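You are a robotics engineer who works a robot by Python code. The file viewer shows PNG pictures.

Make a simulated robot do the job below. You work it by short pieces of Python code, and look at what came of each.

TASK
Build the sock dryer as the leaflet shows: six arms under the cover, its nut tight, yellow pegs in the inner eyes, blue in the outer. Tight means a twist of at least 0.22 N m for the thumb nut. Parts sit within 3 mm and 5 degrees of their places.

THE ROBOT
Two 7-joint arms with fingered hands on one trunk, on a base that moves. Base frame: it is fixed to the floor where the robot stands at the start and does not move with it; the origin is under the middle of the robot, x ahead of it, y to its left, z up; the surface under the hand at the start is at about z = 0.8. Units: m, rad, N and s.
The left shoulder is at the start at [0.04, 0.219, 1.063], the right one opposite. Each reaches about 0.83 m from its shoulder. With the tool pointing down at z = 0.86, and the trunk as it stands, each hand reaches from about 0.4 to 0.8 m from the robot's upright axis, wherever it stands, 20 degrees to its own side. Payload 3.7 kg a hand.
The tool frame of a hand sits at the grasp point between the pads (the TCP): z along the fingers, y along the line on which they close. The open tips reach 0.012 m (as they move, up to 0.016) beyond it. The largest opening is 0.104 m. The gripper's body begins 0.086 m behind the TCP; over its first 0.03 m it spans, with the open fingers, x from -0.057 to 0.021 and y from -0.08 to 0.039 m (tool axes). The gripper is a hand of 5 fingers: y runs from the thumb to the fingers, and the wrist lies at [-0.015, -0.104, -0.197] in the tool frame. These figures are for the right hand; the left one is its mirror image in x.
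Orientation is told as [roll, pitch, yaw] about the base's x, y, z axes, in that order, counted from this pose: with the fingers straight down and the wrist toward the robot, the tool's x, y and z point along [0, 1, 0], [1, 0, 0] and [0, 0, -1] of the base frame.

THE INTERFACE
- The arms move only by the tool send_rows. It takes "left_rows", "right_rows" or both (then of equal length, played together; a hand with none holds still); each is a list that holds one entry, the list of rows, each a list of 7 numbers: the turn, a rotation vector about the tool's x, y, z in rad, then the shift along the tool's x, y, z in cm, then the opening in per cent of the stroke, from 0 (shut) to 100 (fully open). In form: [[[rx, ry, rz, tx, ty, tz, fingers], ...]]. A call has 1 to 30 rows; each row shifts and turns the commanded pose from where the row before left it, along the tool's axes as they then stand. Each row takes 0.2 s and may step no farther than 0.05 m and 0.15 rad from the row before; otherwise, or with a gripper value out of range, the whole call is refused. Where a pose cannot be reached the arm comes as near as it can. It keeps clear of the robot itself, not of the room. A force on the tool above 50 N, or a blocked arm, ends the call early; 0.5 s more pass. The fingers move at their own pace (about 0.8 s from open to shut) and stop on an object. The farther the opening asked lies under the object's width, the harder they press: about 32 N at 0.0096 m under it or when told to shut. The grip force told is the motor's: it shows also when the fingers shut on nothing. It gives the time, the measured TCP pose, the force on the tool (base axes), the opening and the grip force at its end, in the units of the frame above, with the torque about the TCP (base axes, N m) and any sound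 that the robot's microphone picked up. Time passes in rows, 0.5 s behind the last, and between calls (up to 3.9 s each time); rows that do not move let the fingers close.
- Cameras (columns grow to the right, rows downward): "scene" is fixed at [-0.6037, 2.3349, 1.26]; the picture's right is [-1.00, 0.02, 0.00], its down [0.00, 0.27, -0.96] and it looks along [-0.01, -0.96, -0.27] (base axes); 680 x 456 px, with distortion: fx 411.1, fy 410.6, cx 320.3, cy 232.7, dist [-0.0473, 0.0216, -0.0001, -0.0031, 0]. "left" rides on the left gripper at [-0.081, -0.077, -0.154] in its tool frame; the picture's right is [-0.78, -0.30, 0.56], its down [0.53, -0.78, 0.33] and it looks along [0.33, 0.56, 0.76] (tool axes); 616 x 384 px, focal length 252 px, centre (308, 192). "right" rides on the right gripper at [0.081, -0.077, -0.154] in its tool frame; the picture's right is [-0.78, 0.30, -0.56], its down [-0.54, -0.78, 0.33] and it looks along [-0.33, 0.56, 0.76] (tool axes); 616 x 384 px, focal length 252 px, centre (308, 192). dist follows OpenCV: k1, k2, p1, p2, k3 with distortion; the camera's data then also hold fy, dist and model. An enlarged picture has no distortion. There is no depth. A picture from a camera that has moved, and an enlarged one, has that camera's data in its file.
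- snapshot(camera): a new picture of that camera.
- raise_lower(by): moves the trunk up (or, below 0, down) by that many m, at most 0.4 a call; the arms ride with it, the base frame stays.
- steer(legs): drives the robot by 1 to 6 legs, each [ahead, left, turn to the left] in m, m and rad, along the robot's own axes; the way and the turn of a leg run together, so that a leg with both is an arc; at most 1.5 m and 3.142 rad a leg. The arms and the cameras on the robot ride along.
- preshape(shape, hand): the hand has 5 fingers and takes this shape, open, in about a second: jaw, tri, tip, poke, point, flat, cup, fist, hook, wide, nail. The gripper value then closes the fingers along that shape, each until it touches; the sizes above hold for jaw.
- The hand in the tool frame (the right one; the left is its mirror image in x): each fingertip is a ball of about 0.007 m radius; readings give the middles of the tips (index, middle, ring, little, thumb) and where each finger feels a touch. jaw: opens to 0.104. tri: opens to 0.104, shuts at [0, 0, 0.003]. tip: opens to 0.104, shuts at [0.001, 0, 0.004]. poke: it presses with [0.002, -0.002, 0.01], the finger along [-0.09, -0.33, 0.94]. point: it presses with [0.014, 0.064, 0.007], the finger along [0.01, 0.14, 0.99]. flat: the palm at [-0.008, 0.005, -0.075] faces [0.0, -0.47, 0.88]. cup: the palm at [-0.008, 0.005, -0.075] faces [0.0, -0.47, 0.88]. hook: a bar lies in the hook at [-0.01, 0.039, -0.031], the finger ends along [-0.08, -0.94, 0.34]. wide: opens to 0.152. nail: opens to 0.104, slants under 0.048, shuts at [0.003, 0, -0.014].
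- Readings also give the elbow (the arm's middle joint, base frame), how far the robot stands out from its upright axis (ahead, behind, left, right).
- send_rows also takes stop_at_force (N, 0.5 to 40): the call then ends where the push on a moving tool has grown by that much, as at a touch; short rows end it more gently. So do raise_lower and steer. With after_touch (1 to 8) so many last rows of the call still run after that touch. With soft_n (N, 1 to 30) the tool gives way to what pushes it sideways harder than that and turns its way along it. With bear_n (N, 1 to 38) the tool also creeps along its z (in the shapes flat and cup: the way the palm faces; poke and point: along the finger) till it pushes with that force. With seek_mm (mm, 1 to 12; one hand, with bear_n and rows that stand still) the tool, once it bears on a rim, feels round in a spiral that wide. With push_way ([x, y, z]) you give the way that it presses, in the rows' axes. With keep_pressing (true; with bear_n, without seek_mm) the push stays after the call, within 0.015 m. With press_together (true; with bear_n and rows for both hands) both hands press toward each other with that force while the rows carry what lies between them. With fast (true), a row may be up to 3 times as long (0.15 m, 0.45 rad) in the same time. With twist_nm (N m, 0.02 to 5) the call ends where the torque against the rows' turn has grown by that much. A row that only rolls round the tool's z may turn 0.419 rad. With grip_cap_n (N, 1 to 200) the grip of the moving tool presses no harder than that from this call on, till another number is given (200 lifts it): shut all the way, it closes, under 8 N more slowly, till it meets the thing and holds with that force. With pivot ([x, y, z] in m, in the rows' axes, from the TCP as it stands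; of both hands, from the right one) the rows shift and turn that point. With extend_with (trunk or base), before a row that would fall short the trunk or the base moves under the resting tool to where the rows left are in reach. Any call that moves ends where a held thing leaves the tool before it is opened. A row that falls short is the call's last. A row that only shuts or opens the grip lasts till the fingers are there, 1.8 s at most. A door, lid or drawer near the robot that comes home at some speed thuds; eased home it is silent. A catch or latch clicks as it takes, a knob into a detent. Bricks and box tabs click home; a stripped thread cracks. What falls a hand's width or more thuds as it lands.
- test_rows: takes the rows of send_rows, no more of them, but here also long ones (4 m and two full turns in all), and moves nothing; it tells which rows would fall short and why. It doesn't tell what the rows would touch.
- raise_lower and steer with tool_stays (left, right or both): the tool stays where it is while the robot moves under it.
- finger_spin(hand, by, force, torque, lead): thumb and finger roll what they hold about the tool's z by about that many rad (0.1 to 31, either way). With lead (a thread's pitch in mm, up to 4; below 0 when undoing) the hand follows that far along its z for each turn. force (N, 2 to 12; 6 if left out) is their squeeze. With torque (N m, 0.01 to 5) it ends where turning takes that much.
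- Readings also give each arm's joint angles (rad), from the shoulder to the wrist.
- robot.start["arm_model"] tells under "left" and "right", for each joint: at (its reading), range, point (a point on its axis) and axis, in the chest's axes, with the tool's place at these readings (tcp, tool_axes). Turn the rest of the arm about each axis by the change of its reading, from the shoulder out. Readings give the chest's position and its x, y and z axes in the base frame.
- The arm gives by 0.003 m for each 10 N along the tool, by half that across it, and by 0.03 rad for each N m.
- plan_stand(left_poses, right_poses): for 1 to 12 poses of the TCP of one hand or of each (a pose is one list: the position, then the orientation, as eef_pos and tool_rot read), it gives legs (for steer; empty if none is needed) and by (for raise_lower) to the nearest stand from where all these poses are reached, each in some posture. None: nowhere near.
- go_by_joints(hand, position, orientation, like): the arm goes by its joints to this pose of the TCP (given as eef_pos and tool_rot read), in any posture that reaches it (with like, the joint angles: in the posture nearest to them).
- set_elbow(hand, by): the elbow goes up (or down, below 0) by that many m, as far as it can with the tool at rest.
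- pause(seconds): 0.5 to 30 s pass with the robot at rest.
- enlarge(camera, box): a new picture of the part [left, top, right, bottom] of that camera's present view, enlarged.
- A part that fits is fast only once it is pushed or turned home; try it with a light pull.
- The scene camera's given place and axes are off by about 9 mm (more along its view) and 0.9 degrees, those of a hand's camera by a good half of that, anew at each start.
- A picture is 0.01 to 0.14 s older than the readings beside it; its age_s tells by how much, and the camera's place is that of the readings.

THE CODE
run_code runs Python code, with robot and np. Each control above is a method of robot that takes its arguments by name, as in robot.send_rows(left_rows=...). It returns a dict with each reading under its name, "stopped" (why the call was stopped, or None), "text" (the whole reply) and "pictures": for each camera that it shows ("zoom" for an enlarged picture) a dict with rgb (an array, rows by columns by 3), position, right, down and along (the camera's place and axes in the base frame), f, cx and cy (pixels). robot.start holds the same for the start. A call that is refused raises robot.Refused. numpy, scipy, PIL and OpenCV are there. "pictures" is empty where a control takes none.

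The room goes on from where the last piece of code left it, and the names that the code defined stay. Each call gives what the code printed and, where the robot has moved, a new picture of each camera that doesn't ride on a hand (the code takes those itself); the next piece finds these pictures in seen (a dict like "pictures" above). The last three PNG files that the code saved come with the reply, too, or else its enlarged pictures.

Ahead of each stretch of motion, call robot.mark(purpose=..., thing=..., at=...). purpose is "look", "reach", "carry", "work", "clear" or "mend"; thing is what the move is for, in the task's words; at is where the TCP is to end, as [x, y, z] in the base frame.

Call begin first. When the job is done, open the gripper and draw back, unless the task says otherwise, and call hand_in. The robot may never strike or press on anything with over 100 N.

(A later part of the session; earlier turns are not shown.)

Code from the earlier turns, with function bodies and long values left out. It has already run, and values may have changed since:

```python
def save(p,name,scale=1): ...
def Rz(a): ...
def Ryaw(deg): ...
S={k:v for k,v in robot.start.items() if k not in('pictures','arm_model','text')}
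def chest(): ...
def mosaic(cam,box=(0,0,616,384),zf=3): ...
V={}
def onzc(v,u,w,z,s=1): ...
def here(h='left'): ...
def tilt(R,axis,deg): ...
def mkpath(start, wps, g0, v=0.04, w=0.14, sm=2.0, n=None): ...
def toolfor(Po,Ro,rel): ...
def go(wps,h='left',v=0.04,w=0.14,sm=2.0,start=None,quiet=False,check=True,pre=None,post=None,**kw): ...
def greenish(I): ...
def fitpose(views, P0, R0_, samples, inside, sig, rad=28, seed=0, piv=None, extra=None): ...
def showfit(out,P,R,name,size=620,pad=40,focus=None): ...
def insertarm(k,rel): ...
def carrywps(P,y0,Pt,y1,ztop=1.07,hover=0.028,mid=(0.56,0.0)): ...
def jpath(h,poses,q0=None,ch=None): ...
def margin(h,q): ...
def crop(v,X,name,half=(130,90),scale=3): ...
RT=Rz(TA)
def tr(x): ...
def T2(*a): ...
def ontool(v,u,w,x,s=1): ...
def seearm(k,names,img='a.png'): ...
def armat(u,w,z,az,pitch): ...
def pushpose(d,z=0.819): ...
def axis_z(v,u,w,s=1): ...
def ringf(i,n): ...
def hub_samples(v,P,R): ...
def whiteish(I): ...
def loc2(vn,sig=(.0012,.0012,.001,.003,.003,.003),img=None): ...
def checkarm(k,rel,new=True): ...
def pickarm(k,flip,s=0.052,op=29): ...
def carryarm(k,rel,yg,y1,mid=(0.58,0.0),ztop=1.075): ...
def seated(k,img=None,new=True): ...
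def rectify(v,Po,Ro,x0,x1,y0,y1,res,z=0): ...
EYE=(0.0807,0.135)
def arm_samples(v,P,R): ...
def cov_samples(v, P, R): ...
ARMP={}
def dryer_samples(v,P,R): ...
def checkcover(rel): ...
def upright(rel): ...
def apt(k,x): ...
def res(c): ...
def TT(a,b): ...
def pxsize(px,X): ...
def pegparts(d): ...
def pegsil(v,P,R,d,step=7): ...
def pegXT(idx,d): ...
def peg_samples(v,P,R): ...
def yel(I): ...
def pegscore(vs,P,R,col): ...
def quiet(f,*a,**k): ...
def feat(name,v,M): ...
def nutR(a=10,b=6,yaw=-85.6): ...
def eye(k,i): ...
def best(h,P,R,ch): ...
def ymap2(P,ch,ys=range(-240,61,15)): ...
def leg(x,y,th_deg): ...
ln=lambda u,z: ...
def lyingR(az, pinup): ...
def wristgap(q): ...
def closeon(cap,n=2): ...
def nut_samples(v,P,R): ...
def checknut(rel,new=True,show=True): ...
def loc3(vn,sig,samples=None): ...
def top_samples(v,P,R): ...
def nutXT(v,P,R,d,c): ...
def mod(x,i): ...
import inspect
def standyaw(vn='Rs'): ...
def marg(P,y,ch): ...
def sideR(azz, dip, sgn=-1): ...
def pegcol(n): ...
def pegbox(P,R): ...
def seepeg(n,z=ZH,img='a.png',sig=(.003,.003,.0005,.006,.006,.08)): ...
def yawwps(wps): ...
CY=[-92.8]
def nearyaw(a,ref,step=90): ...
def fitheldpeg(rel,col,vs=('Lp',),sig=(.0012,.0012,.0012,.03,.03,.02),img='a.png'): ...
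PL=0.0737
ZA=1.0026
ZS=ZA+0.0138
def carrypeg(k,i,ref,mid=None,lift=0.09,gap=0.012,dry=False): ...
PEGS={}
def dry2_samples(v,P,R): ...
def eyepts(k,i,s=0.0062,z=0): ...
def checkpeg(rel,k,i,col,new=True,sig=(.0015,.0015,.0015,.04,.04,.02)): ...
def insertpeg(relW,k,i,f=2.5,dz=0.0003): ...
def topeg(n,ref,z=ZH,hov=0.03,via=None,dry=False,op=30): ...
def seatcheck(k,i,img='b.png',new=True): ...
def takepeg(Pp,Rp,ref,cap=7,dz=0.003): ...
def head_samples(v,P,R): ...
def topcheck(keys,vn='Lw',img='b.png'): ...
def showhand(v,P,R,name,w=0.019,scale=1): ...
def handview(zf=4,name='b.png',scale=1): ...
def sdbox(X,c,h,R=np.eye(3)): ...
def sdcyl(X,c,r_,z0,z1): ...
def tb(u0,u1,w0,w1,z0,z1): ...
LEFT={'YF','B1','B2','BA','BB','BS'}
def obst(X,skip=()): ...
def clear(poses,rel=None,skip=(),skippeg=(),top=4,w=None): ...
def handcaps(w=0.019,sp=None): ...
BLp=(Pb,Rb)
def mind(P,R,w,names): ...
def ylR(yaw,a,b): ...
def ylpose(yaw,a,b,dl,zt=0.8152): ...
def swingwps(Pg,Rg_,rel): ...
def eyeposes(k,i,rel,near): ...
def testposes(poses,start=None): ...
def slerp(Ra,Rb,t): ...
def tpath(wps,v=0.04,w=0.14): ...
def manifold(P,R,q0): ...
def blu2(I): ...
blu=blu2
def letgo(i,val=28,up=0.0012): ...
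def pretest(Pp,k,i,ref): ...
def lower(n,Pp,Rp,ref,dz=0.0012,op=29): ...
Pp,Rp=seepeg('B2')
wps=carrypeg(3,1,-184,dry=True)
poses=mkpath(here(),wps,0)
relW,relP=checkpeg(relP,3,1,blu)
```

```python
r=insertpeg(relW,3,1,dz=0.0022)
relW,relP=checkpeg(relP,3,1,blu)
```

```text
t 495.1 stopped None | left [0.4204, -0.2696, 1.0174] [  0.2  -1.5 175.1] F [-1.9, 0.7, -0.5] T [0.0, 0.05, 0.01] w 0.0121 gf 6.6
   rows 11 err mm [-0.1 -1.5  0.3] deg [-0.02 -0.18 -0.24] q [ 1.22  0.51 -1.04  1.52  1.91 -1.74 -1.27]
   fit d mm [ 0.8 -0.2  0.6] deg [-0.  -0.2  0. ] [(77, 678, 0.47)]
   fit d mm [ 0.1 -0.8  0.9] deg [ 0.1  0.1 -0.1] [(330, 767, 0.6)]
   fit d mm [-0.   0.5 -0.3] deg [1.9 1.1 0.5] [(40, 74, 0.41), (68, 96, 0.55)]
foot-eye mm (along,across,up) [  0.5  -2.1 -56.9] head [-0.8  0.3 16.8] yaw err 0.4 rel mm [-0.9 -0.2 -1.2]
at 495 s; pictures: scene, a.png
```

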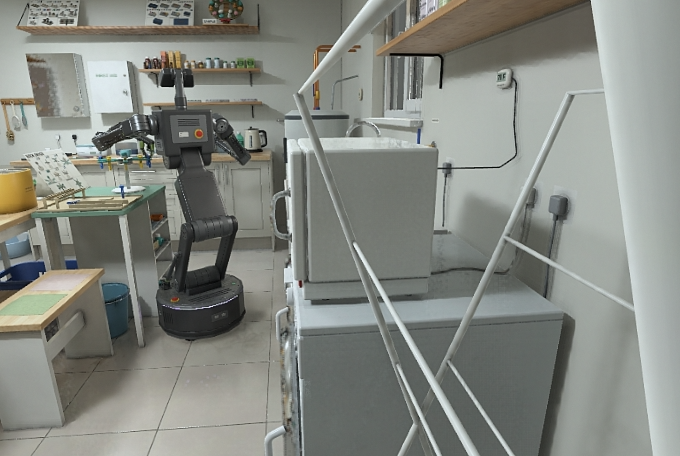

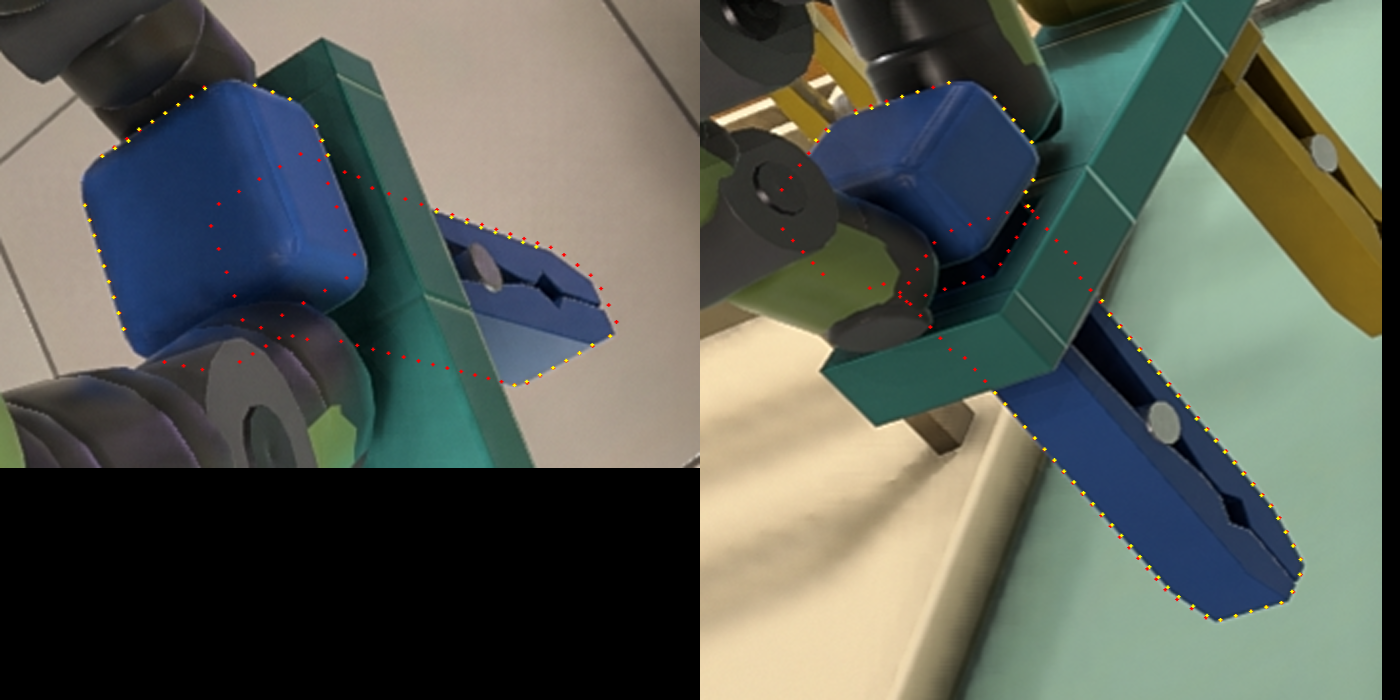

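```python
PEGS[(3,1)]='B2'
wps=topeg('B1',-221,dry=True);poses=mkpath(here(),wps+[(wps[-1][0]-[0,0,0.033],wps[-1][1],28)],28);clear(poses[2:],skip=['peg31','B1'])
letgo(1,27,0.0006)
r=topeg('B1',-221)
seatcheck(3,1)
Pp,Rp=seepeg('B1');ok=pretest(Pp,2,1,-154)
```

```text
rows 14 cost 1.7687378131347469 0.26
   clear: peg30 26.4 @0 [ 0.    -0.022  0.004] | arm2 28.1 @12 [ 0.015 -0.066 -0.149] | arm3 35.1 @0 [ 0.    -0.022  0.004] | peg20 54.0 @2 [ 0.    -0.022  0.004]
t 497.0 stopped None | left [0.4213, -0.2679, 1.0178] [  0.1  -1.5 175.2] F [0.6, 0.1, 0.3] T [0.01, -0.02, 0.01] w 0.0283 gf 0.0
rows 14 cost 1.758224388942519 0.26
t 500.2 stopped None | left [0.4952, -0.0073, 0.906] [  0.    0.  139.1] F [0.9, 0.0, 1.1] T [0.04, 0.0, 0.01] w 0.0305 gf 0.1
   rows 14 err mm [ 0.6  0.5 -0.4] deg [ 0.11  0.02 -0.3 ] q [ 0.92  1.18 -1.18  2.03  1.82 -1.82 -2.09]
   fit d mm [-0.3 -0.4  0.5] deg [-0.8  0.8  1.9] [(82, 97, 0.54)]
seat 3 1 mm [0.1 0.1 0.5] tilt [-0.8 -0.8]
   fit d mm [ 0.   0.3 -0.1] deg [-0.1 -0.1 -0.6] [(67, 77, 0.21)]
B1 [ 0.4947 -0.0078  0.877 ] yaw 48.8
every row is in reach
at 500 s; pictures: scene, b.png, a.png
```

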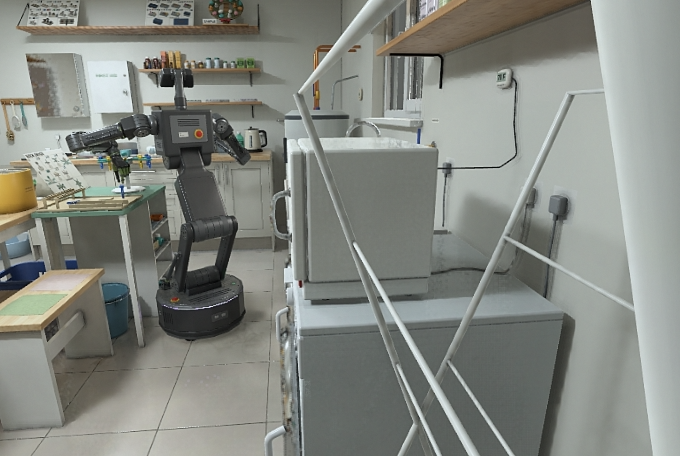

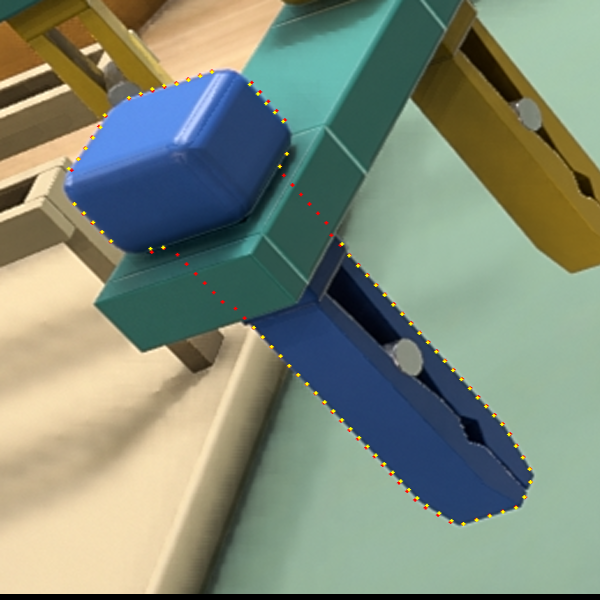

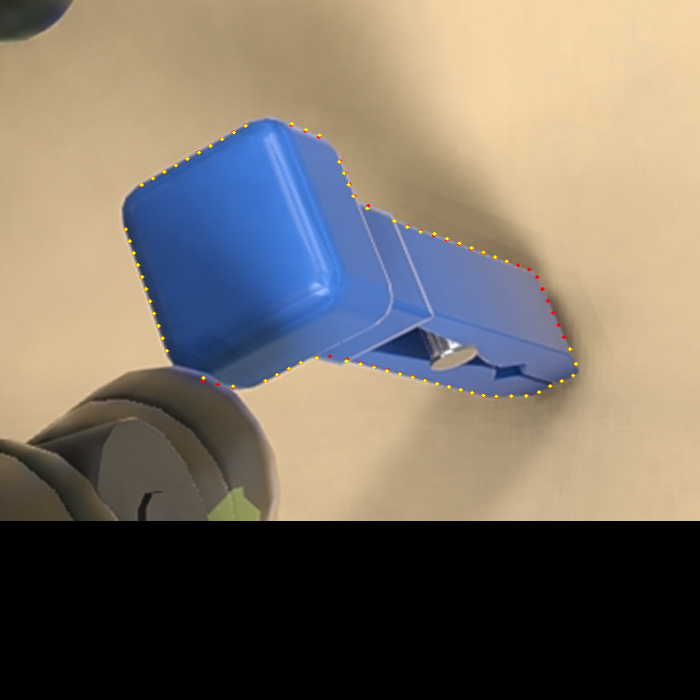

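```python
relP=takepeg(Pp,Rp,-221,dz=0.0012);LEFT.discard('B1')
wps=carrypeg(2,1,-154,dry=True);poses=mkpath(here(),wps,0);clear(poses[2:],relP)
r=carrypeg(2,1,-154)
relW,relP=checkpeg(relP,2,1,blu)
topcheck(list(PEGS),'Lc')
```

```text
t 502.4 stopped None | left [0.4933, -0.008, 0.8755] [  0.    0.1 139.2] F [0.1, -0.4, -0.9] T [0.03, 0.0, 0.04] w 0.029 gf 0.0
   rows 5 err mm [-0.1  0.2 -0.1] deg [ 0.09 -0.05  0.29] q [ 0.86  1.16 -1.2   1.99  1.75 -1.77 -2.12]
t 503.5 stopped None | left [0.4933, -0.0082, 0.8756] [  0.    0.1 139.2] F [0.2, 0.2, 1.0] T [0.0, 0.01, 0.03] w 0.0158 gf 7.4
   tips [0.0, 0.0132, 0.0038] [-0.0005, -0.0165, 0.0032]
rows 15 cost 1.5844285421709612 min foot z over dryer 1.032
   clear: peg:arm2 10.1 @12  | peg:peg20 39.4 @12  | peg:floor 40.5 @0  | arm2 47.4 @0 [ 0.032 -0.04  -0.122]
rows 15 cost 1.5844285421709612 min foot z over dryer 1.032
t 507.0 stopped None | left [0.5088, -0.1377, 1.0857] [   0.1    0.  -154. ] F [0.2, 0.2, 0.3] T [-0.04, 0.0, 0.0] w 0.0128 gf 7.1
   rows 15 err mm [-0.1  0.9 -0.2] deg [-0.06  0.08 -0.05] q [ 1.36  1.14 -1.05  1.88  2.14 -1.56 -0.97]
   fit d mm [0.3 1.9 0.9] deg [0.1 0.1 0.4] [(199, 736, 0.41)]
   fit d mm [-0.  -1.3  0.5] deg [0. 0. 0.] [(426, 767, 0.78)]
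   fit d mm [2.1 0.1 1.5] deg [ 0.  -0.3 -2.1] [(62, 73, 0.43), (88, 104, 0.44)]
foot-eye mm (along,across,up) [ 1.9 -0.6 11.2] head [ 1.7 -0.7 84.9] yaw err -2.5 rel mm [-2.3 -0.5 -2.7]
0 0 not in view
2 0 off mm [0.  0.2 0. ] yaw -0.3 n 4 23
3 0 off mm [0. 0. 0.] yaw -0.0 n 0 18
-2 0 off mm [0. 0. 0.] yaw 0.0 n 0 15
-1 0 off mm [-0.1  0.6 -0.1] yaw -0.8 n 9 21
1 0 not in view
-1 1 not in view
0 1 not in view
-2 1 off mm [0. 0. 0.] yaw 0.0 n 0 14
3 1 off mm [0. 0. 0.] yaw -0.0 n 0 17
at 507 s; pictures: scene, a.png
```

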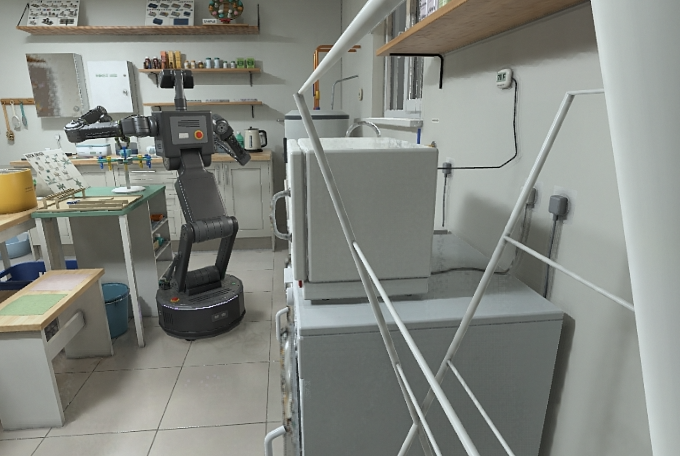

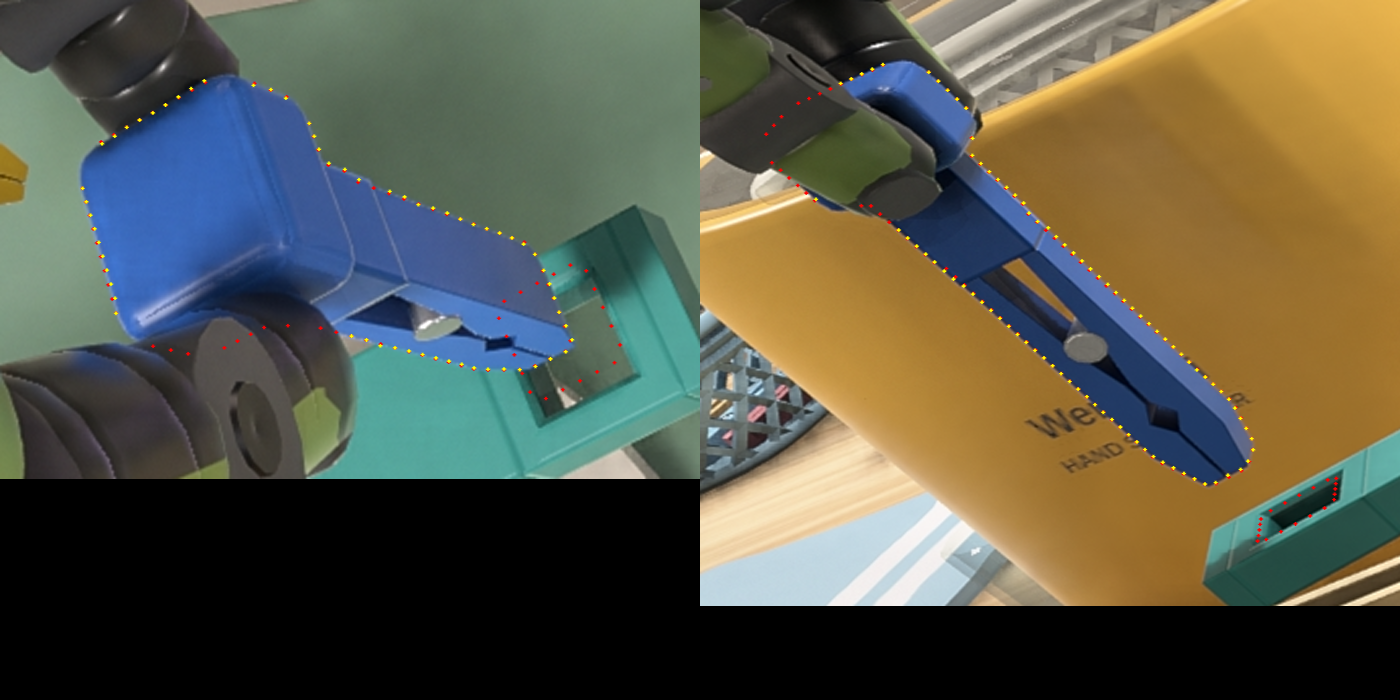

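```python
def fitarm(k,vs=('Lc','Rc'),img='b.png'):
    Pa,Ra=ARMP[k]
    def smp(v,P,R):
        x,t=arm_samples(v,P,R);ok=(x[:,2]>-0.009)&(x[:,0]>0.03);return x[ok],t[ok]
    P2,R2,out=fitpose([V[v] for v in vs],Pa,Ra,smp,greenish,[.0006,.0006,.0006,.01,.01,.02],rad=26)
    if img:showfit(out,P2,R2,img,800,30)
    for i in(0,1):
        p,ph=eye(k,i);print('   arm',k,'eye',i,'off (along,across,up) mm',(Rz(ph).T@(P2+R2@[EYE[i],0,0]-p)*1000).round(1))
    return P2,R2
A2=fitarm(2)
```

```text
fit d mm [-0.  -0.6 -0. ] deg [-0.4  0.1 -0.6] [(136, 202, 0.29), (118, 181, 0.3)]
   arm 2 eye 0 off (along,across,up) mm [-0.  -1.4 -0.2]
   arm 2 eye 1 off (along,across,up) mm [-0.  -1.9 -0.2]
at 507 s; pictures: b.png
```

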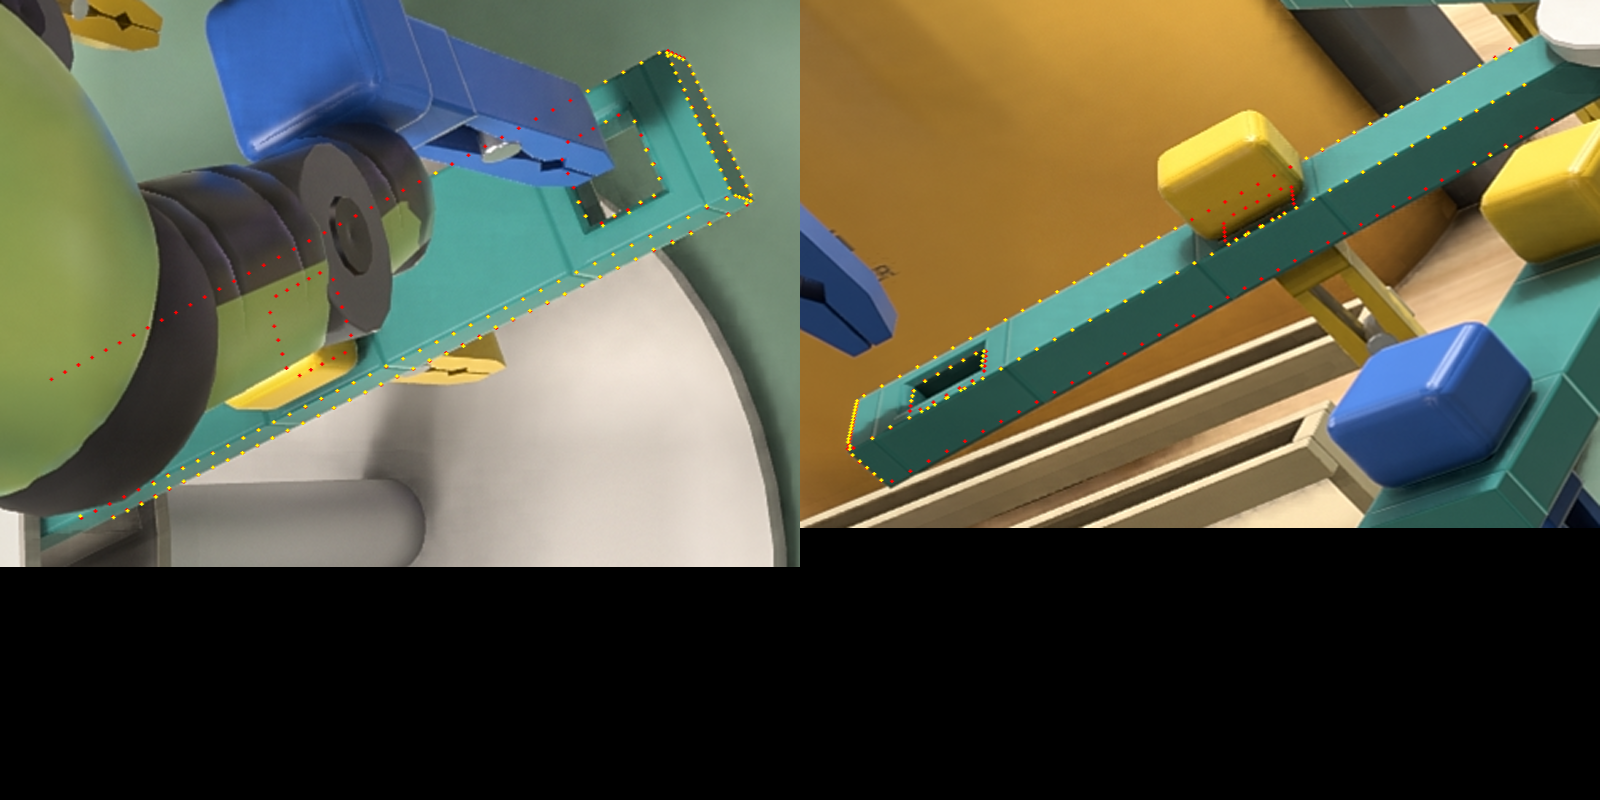

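```python
def insertpeg(relW,k,i,f=2.5,dz=0.0003,off=(0,0)):
    p,ph=eye(k,i);p=p+Rz(ph)@np.r_[off,0];P,R=here();Ro=R@relW[1];a=np.radians(nearyaw(np.degrees(ph),np.degrees(np.arctan2(Ro[1,0],Ro[0,0])),180));Rt=Rz(a)
    A=toolfor(np.r_[p[:2],ZA+PL+0.004],Rt,relW);B=toolfor(np.r_[p[:2],ZS+0.008],Rt,relW);C=toolfor(np.r_[p[:2],ZS+dz],Rt,relW)
    r=go([(A[0],A[1],0,0.004),(B[0],B[1],0,0.01),(C[0],C[1],0,0.003)],sm=1.0,stop_at_force=f);return r
relW=(relW[0],relW[1]@Rz(np.radians(0.8)))   # the fitted yaw of the held peg is uncertain: correct two thirds of it
r=insertpeg(relW,2,1,dz=0.0012,off=(0,-0.0015))
relW,relP=checkpeg(relP,2,1,blu)
```

```text
t 510.5 stopped None | left [0.5098, -0.1381, 1.017] [   0.4   -0.3 -152.4] F [-0.2, 1.0, -0.1] T [0.01, 0.0, -0.03] w 0.0128 gf 7.4
   rows 11 err mm [ 0.  -0.7  0.1] deg [-0.34  0.18 -0.1 ] q [ 1.22  1.18 -1.12  1.92  2.05 -1.4  -1.07]
   fit d mm [0.  1.3 0.3] deg [ 0.1 -0.1 -0.1] [(144, 742, 0.43)]
   fit d mm [ 0.5 -1.   0.3] deg [-0.  0.  0.] [(405, 767, 0.67)]
   fit d mm [ 0.  -0.   0.2] deg [-0.1 -0.  -0. ] [(49, 73, 0.5), (55, 84, 0.45)]
foot-eye mm (along,across,up) [ -0.6  -0.  -57.8] head [-0.4 -0.5 15.9] yaw err -0.5 rel mm [-2.3 -0.6 -2.8]
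at 511 s; pictures: scene, a.png
```

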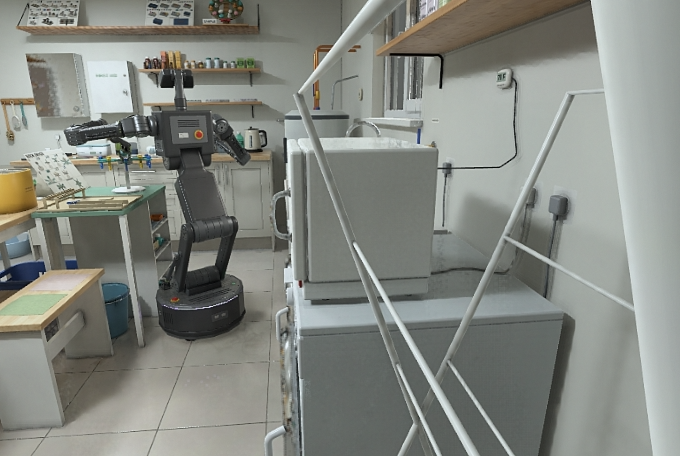

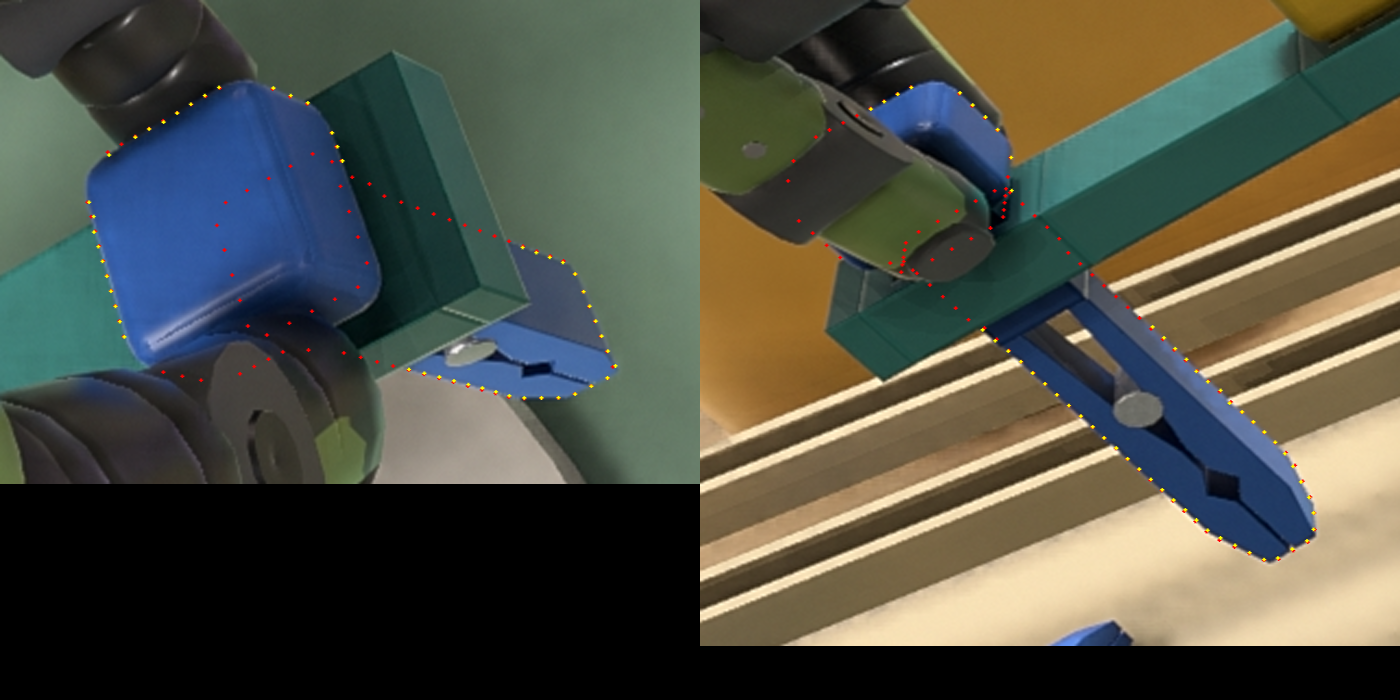

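```python
PEGS[(2,1)]='B1'
v=V['YFz']
print('rail top corners',tr(onzc(v,755,362,0.8255,1.3)).round(4),tr(onzc(v,777,400,0.8255,1.3)).round(4),'bottom',tr(onzc(v,830,462,0.804,1.3)).round(4))
BH=BLp[0]-BLp[1][:,2]*0.0069;bz=-BLp[1][:,2]
def blpose(yaw,a,b,dl,zt=0.8145):
    R=Ryaw(yaw);R=tilt(R,R[:,0],b);ax=np.array([-np.sin(np.radians(yaw+90)),np.cos(np.radians(yaw+90)),0]);R=tilt(R,ax,-a)
    c=BH-bz*dl;c[2]=zt;return c-R@np.array([-0.0005,-0.0008,0.0037]),R
for yaw in(-96,-90):
  for a in(0,10,25,30,35,40,45,50):
    for b in(0,):
        P,R=blpose(yaw,a,b,0.001);print(yaw,a,b,mind(P,R,0.028,['rack1','rail1','rail2','floor']),'wrist',tr(P+R@[0.015,-0.1045,-0.197]).round(3),'marg',best('left',P,R,chest()))
```

```text
rail top corners [0.6812 0.1067 0.8255] [0.6811 0.1142 0.8255] bottom [0.6808 0.1134 0.804 ]
-96 0 0 {'rack1': -11.3, 'rail1': 5.9, 'rail2': 71.2, 'floor': 2.2} wrist [0.719 0.181 1.015] marg 0.61
-96 10 0 {'rack1': -4.5, 'rail1': 3.6, 'rail2': 68.9, 'floor': 2.3} wrist [0.685 0.187 1.015] marg 0.59
-96 25 0 {'rack1': 5.9, 'rail1': -0.4, 'rail2': 65.2, 'floor': 2.4} wrist [0.634 0.197 1.003] marg 0.55
-96 30 0 {'rack1': 10.8, 'rail1': -1.9, 'rail2': 63.5, 'floor': 2.5} wrist [0.618 0.2   0.996] marg 0.59
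-96 35 0 {'rack1': 15.8, 'rail1': -3.4, 'rail2': 52.3, 'floor': 2.5} wrist [0.603 0.202 0.988] marg 0.63
-96 40 0 {'rack1': 20.9, 'rail1': -4.9, 'rail2': 38.3, 'floor': 2.6} wrist [0.589 0.205 0.978] marg 0.61
-96 45 0 {'rack1': 25.9, 'rail1': -6.3, 'rail2': 23.8, 'floor': 2.6} wrist [0.575 0.207 0.967] marg 0.6
-96 50 0 {'rack1': 31.0, 'rail1': -7.3, 'rail2': 8.9, 'floor': 2.7} wrist [0.562 0.21  0.955] marg 0.6
-90 0 0 {'rack1': -12.2, 'rail1': 3.2, 'rail2': 70.7, 'floor': 2.2} wrist [0.709 0.184 1.015] marg 0.6
-90 10 0 {'rack1': -4.5, 'rail1': 0.9, 'rail2': 69.3, 'floor': 2.3} wrist [0.674 0.187 1.015] marg 0.64
-90 25 0 {'rack1': 4.7, 'rail1': -2.8, 'rail2': 67.1, 'floor': 2.4} wrist [0.623 0.191 1.003] marg 0.53
-90 30 0 {'rack1': 9.4, 'rail1': -4.2, 'rail2': 66.0, 'floor': 2.5} wrist [0.606 0.192 0.996] marg 0.61
-90 35 0 {'rack1': 14.3, 'rail1': -5.6, 'rail2': 55.1, 'floor': 2.5} wrist [0.591 0.193 0.988] marg 0.58
-90 40 0 {'rack1': 19.3, 'rail1': -6.9, 'rail2': 41.7, 'floor': 2.6} wrist [0.576 0.194 0.978] marg 0.56
-90 45 0 {'rack1': 24.4, 'rail1': -8.0, 'rail2': 28.1, 'floor': 2.6} wrist [0.563 0.195 0.967] marg 0.55
-90 50 0 {'rack1': 28.9, 'rail1': -9.3, 'rail2': 13.9, 'floor': 2.7} wrist [0.55  0.196 0.955] marg 0.54
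at 511 s; pictures: none, as the robot has not moved
```

```python
src=inspect.getsource(obst).replace("tb(0.4,0.675,0.107,0.115","tb(0.4,0.6815,0.1063,0.1145").replace("tb(0.4,0.675,0.191","tb(0.4,0.6815,0.191");exec(src)
res=[]
for yaw in(-96,-101,-106):
  for a in(20,25,30,35,40):
    for b in(-12,-8,-4,0,4,8,12):
      for dl in(-0.002,):
        P,R=blpose(yaw,a,b,dl,0.8152);P=P+R@[0,0.0012,0];m=mind(P,R,0.026,['rack1','rail1','rail2','floor'])
        res.append((min(m['rack1'],m['rail1']),yaw,a,b,dl,m,(R@[0,1,0])[2].round(2)))
res.sort(key=lambda t:-t[0])
for t in res[:30]:print(t)
```

```text
(2.4, -106, 20, -4, -0.002, {'rack1': 2.9, 'rail1': 2.4, 'rail2': 63.4, 'floor': 1.9}, np.float64(0.07))
(2.0, -106, 20, 0, -0.002, {'rack1': 2.7, 'rail1': 2.0, 'rail2': 67.1, 'floor': 3.1}, np.float64(0.0))
(1.5, -106, 20, -8, -0.002, {'rack1': 1.5, 'rail1': 2.8, 'rail2': 59.7, 'floor': 0.8}, np.float64(0.13))
(1.5, -106, 20, 4, -0.002, {'rack1': 2.0, 'rail1': 1.5, 'rail2': 70.7, 'floor': 2.4}, np.float64(-0.07))
(1.5, -106, 25, -12, -0.002, {'rack1': 4.3, 'rail1': 1.5, 'rail2': 54.3, 'floor': -0.2}, np.float64(0.19))
(1.3, -106, 20, 8, -0.002, {'rack1': 1.3, 'rail1': 1.5, 'rail2': 73.8, 'floor': 1.1}, np.float64(-0.13))
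(1.2, -106, 25, -8, -0.002, {'rack1': 5.9, 'rail1': 1.2, 'rail2': 57.7, 'floor': 0.9}, np.float64(0.13))
(1.1, -106, 25, -4, -0.002, {'rack1': 7.3, 'rail1': 1.1, 'rail2': 61.3, 'floor': 2.0}, np.float64(0.06))
(0.8, -106, 25, 0, -0.002, {'rack1': 7.2, 'rail1': 0.8, 'rail2': 64.9, 'floor': 3.1}, np.float64(0.0))
(0.5, -106, 20, 12, -0.002, {'rack1': 0.5, 'rail1': 1.7, 'rail2': 76.5, 'floor': -0.3}, np.float64(-0.2))
(0.3, -101, 20, -8, -0.002, {'rack1': 2.0, 'rail1': 0.3, 'rail2': 60.3, 'floor': 0.8}, np.float64(0.13))
(0.3, -106, 25, 4, -0.002, {'rack1': 6.8, 'rail1': 0.3, 'rail2': 68.6, 'floor': 2.4}, np.float64(-0.06))
(0.2, -101, 20, -12, -0.002, {'rack1': 0.7, 'rail1': 0.2, 'rail2': 56.6, 'floor': -0.3}, np.float64(0.2))
(0.2, -106, 25, 12, -0.002, {'rack1': 5.6, 'rail1': 0.2, 'rail2': 75.1, 'floor': -0.1}, np.float64(-0.19))
(0.2, -106, 30, -12, -0.002, {'rack1': 8.7, 'rail1': 0.2, 'rail2': 52.0, 'floor': 0.0}, np.float64(0.18))
(0.1, -101, 20, -4, -0.002, {'rack1': 2.7, 'rail1': 0.1, 'rail2': 64.1, 'floor': 1.9}, np.float64(0.07))
(-0.0, -106, 20, -12, -0.002, {'rack1': -0.0, 'rail1': 2.8, 'rail2': 56.2, 'floor': -0.3}, np.float64(0.2))
(0.0, -106, 25, 8, -0.002, {'rack1': 6.2, 'rail1': 0.0, 'rail2': 72.0, 'floor': 1.1}, np.float64(-0.13))
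(-0.2, -101, 20, 0, -0.002, {'rack1': 1.9, 'rail1': -0.2, 'rail2': 68.0, 'floor': 3.1}, np.float64(0.0))
(-0.2, -106, 30, -4, -0.002, {'rack1': 11.8, 'rail1': -0.2, 'rail2': 59.1, 'floor': 2.1}, np.float64(0.06))
(-0.3, -106, 30, -8, -0.002, {'rack1': 10.3, 'rail1': -0.3, 'rail2': 55.7, 'floor': 1.1}, np.float64(0.12))
(-0.4, -101, 20, 4, -0.002, {'rack1': 0.8, 'rail1': -0.4, 'rail2': 71.4, 'floor': 2.4}, np.float64(-0.07))
(-0.4, -101, 20, 8, -0.002, {'rack1': -0.4, 'rail1': -0.2, 'rail2': 74.5, 'floor': 1.1}, np.float64(-0.13))
(-0.6, -106, 30, 0, -0.002, {'rack1': 11.9, 'rail1': -0.6, 'rail2': 62.6, 'floor': 3.2}, np.float64(0.0))
(-0.9, -106, 30, 4, -0.002, {'rack1': 11.6, 'rail1': -0.9, 'rail2': 66.3, 'floor': 2.5}, np.float64(-0.06))
(-1.0, -101, 25, -8, -0.002, {'rack1': 6.5, 'rail1': -1.0, 'rail2': 58.6, 'floor': 0.9}, np.float64(0.13))
(-1.0, -106, 35, -12, -0.002, {'rack1': 13.0, 'rail1': -1.0, 'rail2': 45.7, 'floor': 0.3}, np.float64(0.17))
(-1.1, -101, 25, 12, -0.002, {'rack1': 3.2, 'rail1': -1.1, 'rail2': 76.0, 'floor': -0.1}, np.float64(-0.19))
(-1.2, -101, 25, -12, -0.002, {'rack1': 5.3, 'rail1': -1.2, 'rail2': 55.0, 'floor': -0.2}, np.float64(0.19))
(-1.2, -101, 25, -4, -0.002, {'rack1': 6.6, 'rail1': -1.2, 'rail2': 62.3, 'floor': 2.0}, np.float64(0.06))
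at 511 s; pictures: none, as the robot has not moved
```

```python
res=[]
for yaw in(-98,-102,-106):
  for a in(18,20,22,25,30):
    for b in(-3,0,3):
      for zt in(0.8165,):
        P,R=blpose(yaw,a,b,-0.002,zt);P=P+R@[0,0.0012,0];m=mind(P,R,0.025,['rack1','rail1'])
        res.append((min(m['rack1'],m['rail1']),yaw,a,b,zt,m))
res.sort(key=lambda t:-t[0])
for t in res[:22]:print(t)
Pg,Rg_=blpose(-104,21,0,-0.002,0.816);Pg=Pg+Rg_@[0,0.0012,0];print(mind(Pg,Rg_,0.025,['rack1','rail1','floor']))
relB=(Rg_.T@(BLp[0]-Pg),Rg_.T@BLp[1]);print(relB[0].round(4),(-relB[1][:,2]).round(2))
p,ph=eye(1,1)
for m in(0,1):
    Pe,Re=toolfor(np.r_[p[:2],ZS],Rz(ph+m*np.pi),relB);print(m,Pe.round(3),Re[:,2].round(2),best('left',Pe,Re,chest()),best('left',Pe+[0,0,0.08],Re,chest()))
    clear([(Pe+[0,0,0.002],Re,0),(Pe+[0,0,0.002],Re,28)],top=5)
```

```text
(2.4, -106, 20, -3, 0.8165, {'rack1': 3.6, 'rail1': 2.4})
(2.3, -106, 18, 0, 0.8165, {'rack1': 2.3, 'rail1': 2.6})
(2.1, -106, 20, 0, 0.8165, {'rack1': 3.9, 'rail1': 2.1})
(2.1, -106, 22, -3, 0.8165, {'rack1': 5.4, 'rail1': 2.1})
(2.0, -106, 20, 3, 0.8165, {'rack1': 3.3, 'rail1': 2.0})
(1.8, -106, 18, -3, 0.8165, {'rack1': 1.8, 'rail1': 2.8})
(1.7, -106, 22, 0, 0.8165, {'rack1': 5.6, 'rail1': 1.7})
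(1.6, -106, 18, 3, 0.8165, {'rack1': 1.6, 'rail1': 2.4})
(1.5, -106, 22, 3, 0.8165, {'rack1': 5.1, 'rail1': 1.5})
(1.5, -106, 25, -3, 0.8165, {'rack1': 8.0, 'rail1': 1.5})
(1.1, -102, 18, -3, 0.8165, {'rack1': 1.9, 'rail1': 1.1})
(1.0, -106, 25, 0, 0.8165, {'rack1': 8.2, 'rail1': 1.0})
(0.9, -102, 18, 0, 0.8165, {'rack1': 1.9, 'rail1': 0.9})
(0.9, -102, 18, 3, 0.8165, {'rack1': 1.0, 'rail1': 0.9})
(0.7, -102, 20, -3, 0.8165, {'rack1': 3.7, 'rail1': 0.7})
(0.7, -106, 25, 3, 0.8165, {'rack1': 7.8, 'rail1': 0.7})
(0.5, -102, 20, 0, 0.8165, {'rack1': 3.2, 'rail1': 0.5})
(0.4, -102, 20, 3, 0.8165, {'rack1': 2.5, 'rail1': 0.4})
(0.3, -102, 22, -3, 0.8165, {'rack1': 5.3, 'rail1': 0.3})
(0.1, -106, 30, -3, 0.8165, {'rack1': 12.4, 'rail1': 0.1})
(0.0, -102, 22, 0, 0.8165, {'rack1': 4.8, 'rail1': 0.0})
(-0.0, -106, 30, 0, 0.8165, {'rack1': 12.8, 'rail1': -0.0})
{'rack1': 3.9, 'rail1': 0.9, 'floor': 3.9}
[-0.0094 -0.0007  0.0023] [ 0.9  -0.14  0.41]
0 [ 0.661 -0.152  1.009] [ 0.48  0.78 -0.41] None None
   clear: arm1 -10.3 @0 [ 0.039 -0.004 -0.051] | peg10 -9.8 @0 [ 0.027  0.    -0.042] | cover -9.8 @0 [ 0.041  0.005 -0.093] | arm0 1.1 @0 [ 0.034 -0.029 -0.115] | nut 4.5 @0 [ 0.035 -0.025 -0.112]
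1 [ 0.671 -0.144  1.009] [-0.48 -0.78 -0.41] 0.77 0.68
   clear: arm1 -2.5 @0 [ 0.    -0.016  0.004] | peg10 39.8 @0 [ 0.    -0.016  0.004] | cover 104.3 @0 [ 0.    -0.016  0.004] | arm0 110.0 @1 [-0.001  0.02   0.004] | peg00 110.6 @1 [-0.001  0.02   0.004]
at 511 s; pictures: none, as the robot has not moved
```

```python
def blgrasp():
    Pg,Rg_=blpose(-106,20,-2,-0.002,0.816);return Pg+Rg_@[0,0.0012,0],Rg_
Pg,Rg_=blgrasp()
for du,dw in((0,0),(0.003,0),(0,-0.004),(-0.003,-0.004)):
    ps=[(Pg+RT@np.array([du*t,dw*t,0.04*t]),Rg_,23) for t in np.linspace(1,0,12)];print(du,dw,end='');clear(ps,top=3)
P0,R0_=here();Ph=Pg+RT@np.array([0,-0.002,0.04])
wps=[(P0+[0,0,0.028],R0_,28,0.02),(np.r_[0.525,-0.10,1.048],slerp(R0_,Rg_,0.15),26),(np.r_[0.64,0.09,0.95],slerp(R0_,Rg_,0.85),24),(Ph+[-0.006,-0.004,0.025],Rg_,24),(Ph,Rg_,24,0.02)]
poses=mkpath((P0,R0_),wps,28);clear(poses[2:],skip=['peg21']);print(testposes(poses+[(Pg,Rg_,24)]))
letgo(1,28,0.0005)
robot.mark(purpose='reach',thing='blue peg',at=[float(a) for a in Pg])
r=go(wps);CY[0]=-106
seatcheck(2,1)
V['Lw']=mosaic('left',(220,90,460,330),5);save(V['Lw'],'c.png',0.75);v=V['Lw']
Pb,Rb,out=fitpose([v],BLp[0],BLp[1],peg_samples,blu,(.0003,.002,.002,.03,.004,.004),rad=30);showfit(out,Pb,Rb,'a.png',700,60)
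print('blue head c',tr(Pb-Rb[:,2]*0.0069).round(4),'az',np.degrees(np.arctan2(-Rb[1,2],-Rb[0,2])).round(1))
```

```text
0 0   clear: rail1 2.2 @11 [-0.002 -0.026 -0.01 ] | floor 3.3 @11 [ 0.    -0.019  0.004] | rack1 3.7 @11 [ 0.027 -0.005 -0.044]
0.003 0   clear: rail1 2.2 @11 [-0.002 -0.026 -0.01 ] | floor 3.3 @11 [ 0.    -0.019  0.004] | rack1 3.7 @11 [ 0.027 -0.005 -0.044]
0 -0.004   clear: rail1 2.2 @11 [-0.002 -0.026 -0.01 ] | floor 3.3 @11 [ 0.    -0.019  0.004] | rack1 3.7 @11 [ 0.027 -0.005 -0.044]
-0.003 -0.004   clear: rail1 2.2 @11 [-0.002 -0.026 -0.01 ] | floor 3.3 @11 [ 0.    -0.019  0.004] | rack1 3.7 @11 [ 0.027 -0.005 -0.044]
   clear: rack1 7.0 @11 [ 0.    -0.02   0.004] | rail1 26.5 @11 [ 0.    -0.02   0.004] | arm2 30.1 @0 [-0.001  0.02   0.004] | floor 43.3 @11 [ 0.    -0.02   0.004]
every row is in reach
left fingertips at the last pose, as now bent (base frame): [[0.676, 0.119, 0.818], [0.668, 0.139, 0.879], [0.682, 0.138, 0.892], [0.691, 0.136, 0.901], [0.684, 0.147, 0.818]]
t 512.0 stopped None | left [0.5099, -0.1381, 1.0173] [   0.4   -0.3 -152.4] F [0.9, -0.1, 0.5] T [0.0, 0.02, -0.03] w 0.0265 gf 0.1
t 515.5 stopped None | left [0.6802, 0.1308, 0.8604] [  20.1   -1.6 -106.9] F [-0.9, -0.5, -0.3] T [-0.01, 0.01, 0.02] w 0.0235 gf 0.1
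   rows 14 err mm [-0.   0.3  0.5] deg [ 0.2  -0.13 -0.26] q [ 1.35  1.96 -2.    1.74  2.56 -0.59 -2.08]
   fit d mm [-0.7 -0.2  0.4] deg [-0.9 -0.2 -0.3] [(65, 83, 0.39)]
seat 2 1 mm [ 0.3 -0.7  0.4] tilt [-0.7 -0.5]
   fit d mm [ 0.4 -0.9  1. ] deg [ 0.9 -0.2 -0. ] [(84, 115, 0.33)]
blue head c [0.6854 0.0827 0.8133] az -6.7
at 515 s; pictures: scene, b.png, c.png, a.png
```

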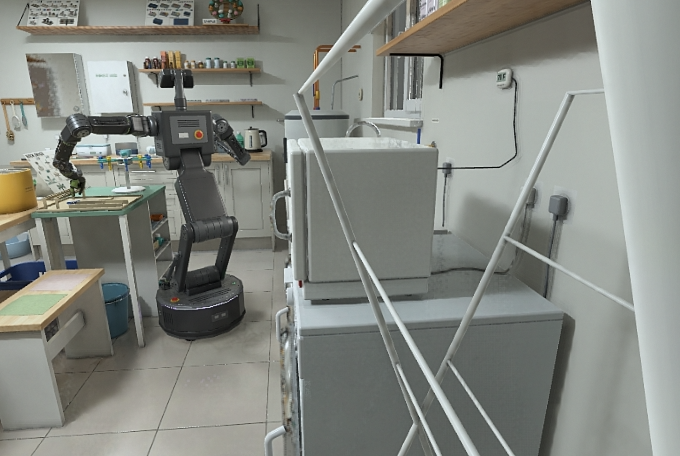

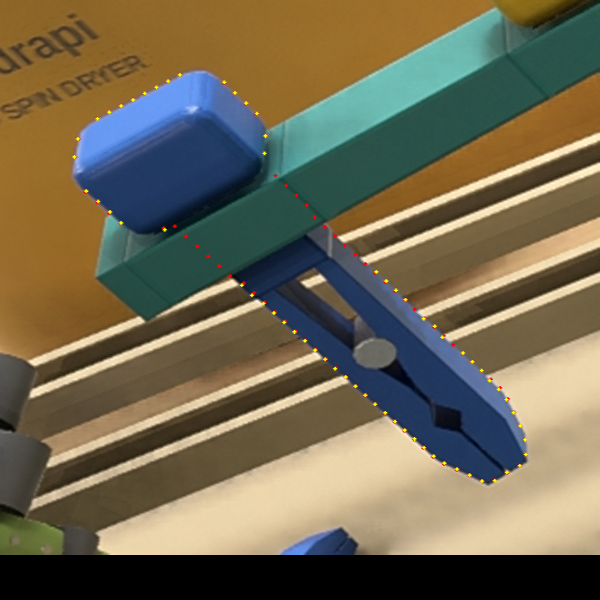

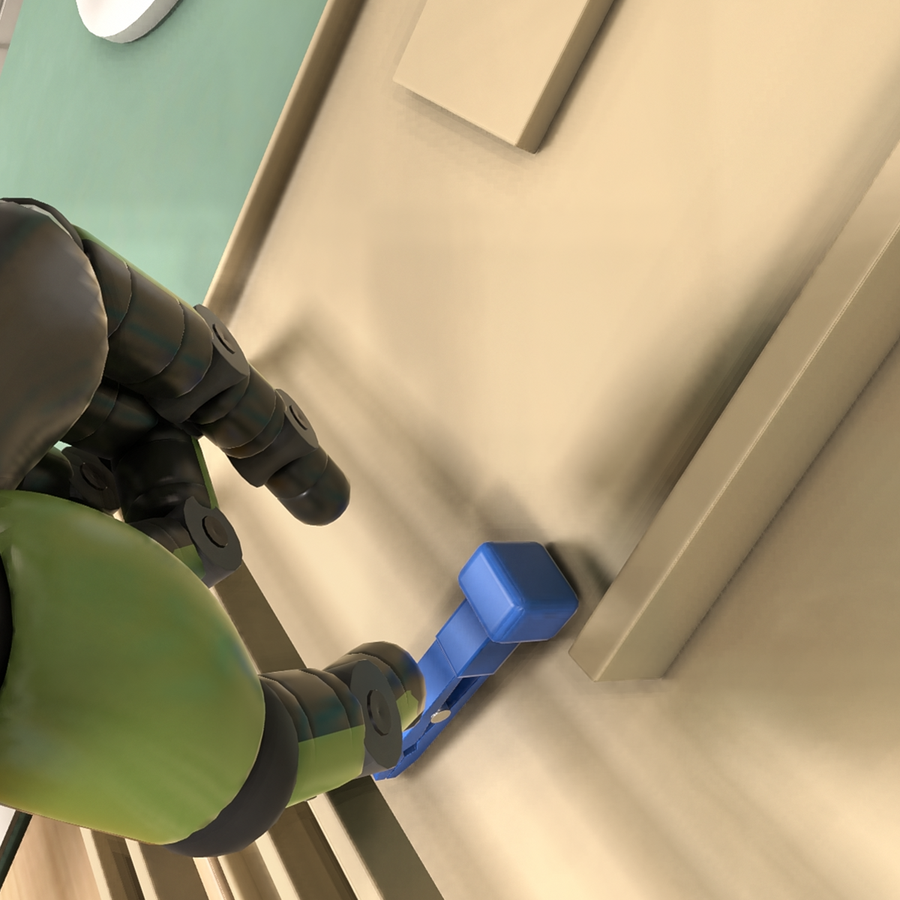

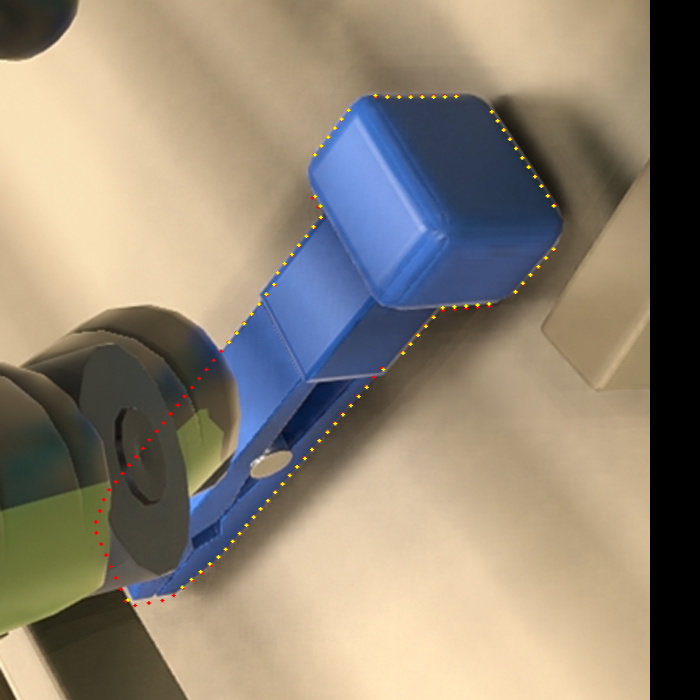

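```python
print('rail corner',tr(onzc(v,569,652,0.8255,0.75)).round(4),tr(onzc(v,595,681,0.8255,0.75)).round(4),tr(onzc(v,664,678,0.804,0.75)).round(4))
BLp=(Pb,Rb);BH=BLp[0]-BLp[1][:,2]*0.0069;bz=-BLp[1][:,2]
Pg,Rg_=blgrasp();print(mind(Pg,Rg_,0.025,['rack1','rail1','floor']),S['left_fingertips'][0],S['left_fingertips'][4])
r=go([(Pg+[0,0,0.012],Rg_,25,0.01),(Pg,Rg_,25,0.004)],sm=1.0,stop_at_force=3.0)
V['Lw']=mosaic('left',(250,140,420,310),6);v=V['Lw']
Pb,Rb,out=fitpose([v],BLp[0],BLp[1],peg_samples,blu,(.0005,.002,.002,.04,.004,.004),rad=30);showfit(out,Pb,Rb,'a.png',800,150)
P,R=here();print('head centre in tool mm',(R.T@(Pb-Rb[:,2]*0.0069-P)*1000).round(1),S['left_fingertips'][0],S['left_fingertips'][4])
```

```text
rail corner [0.6787 0.1073 0.8255] [0.6787 0.1146 0.8255] [0.6791 0.1144 0.804 ]
{'rack1': 4.1, 'rail1': 1.4, 'floor': 3.3} [0.0001, 0.0196, 0.0041] [-0.0003, -0.0211, 0.0042]
t 517.7 stopped None | left [0.6788, 0.1346, 0.8191] [  19.9   -1.7 -106.5] F [0.1, 0.2, -0.1] T [-0.02, 0.0, -0.01] w 0.0235 gf 0.0
   rows 7 err mm [ 1.2  1.7 -0.8] deg [0.24 0.01 0.29] q [ 1.48  1.9  -2.22  1.67  2.67 -0.54 -2.22]
   fit d mm [ 0.5 -1.3 -0.6] deg [-0.4 -0.  -0.1] [(50, 145, 0.27)]
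head centre in tool mm [-3.5 -1.2  5.3] [0.0001, 0.0196, 0.0041] [-0.0003, -0.0211, 0.0042]
at 518 s; pictures: scene, a.png
```

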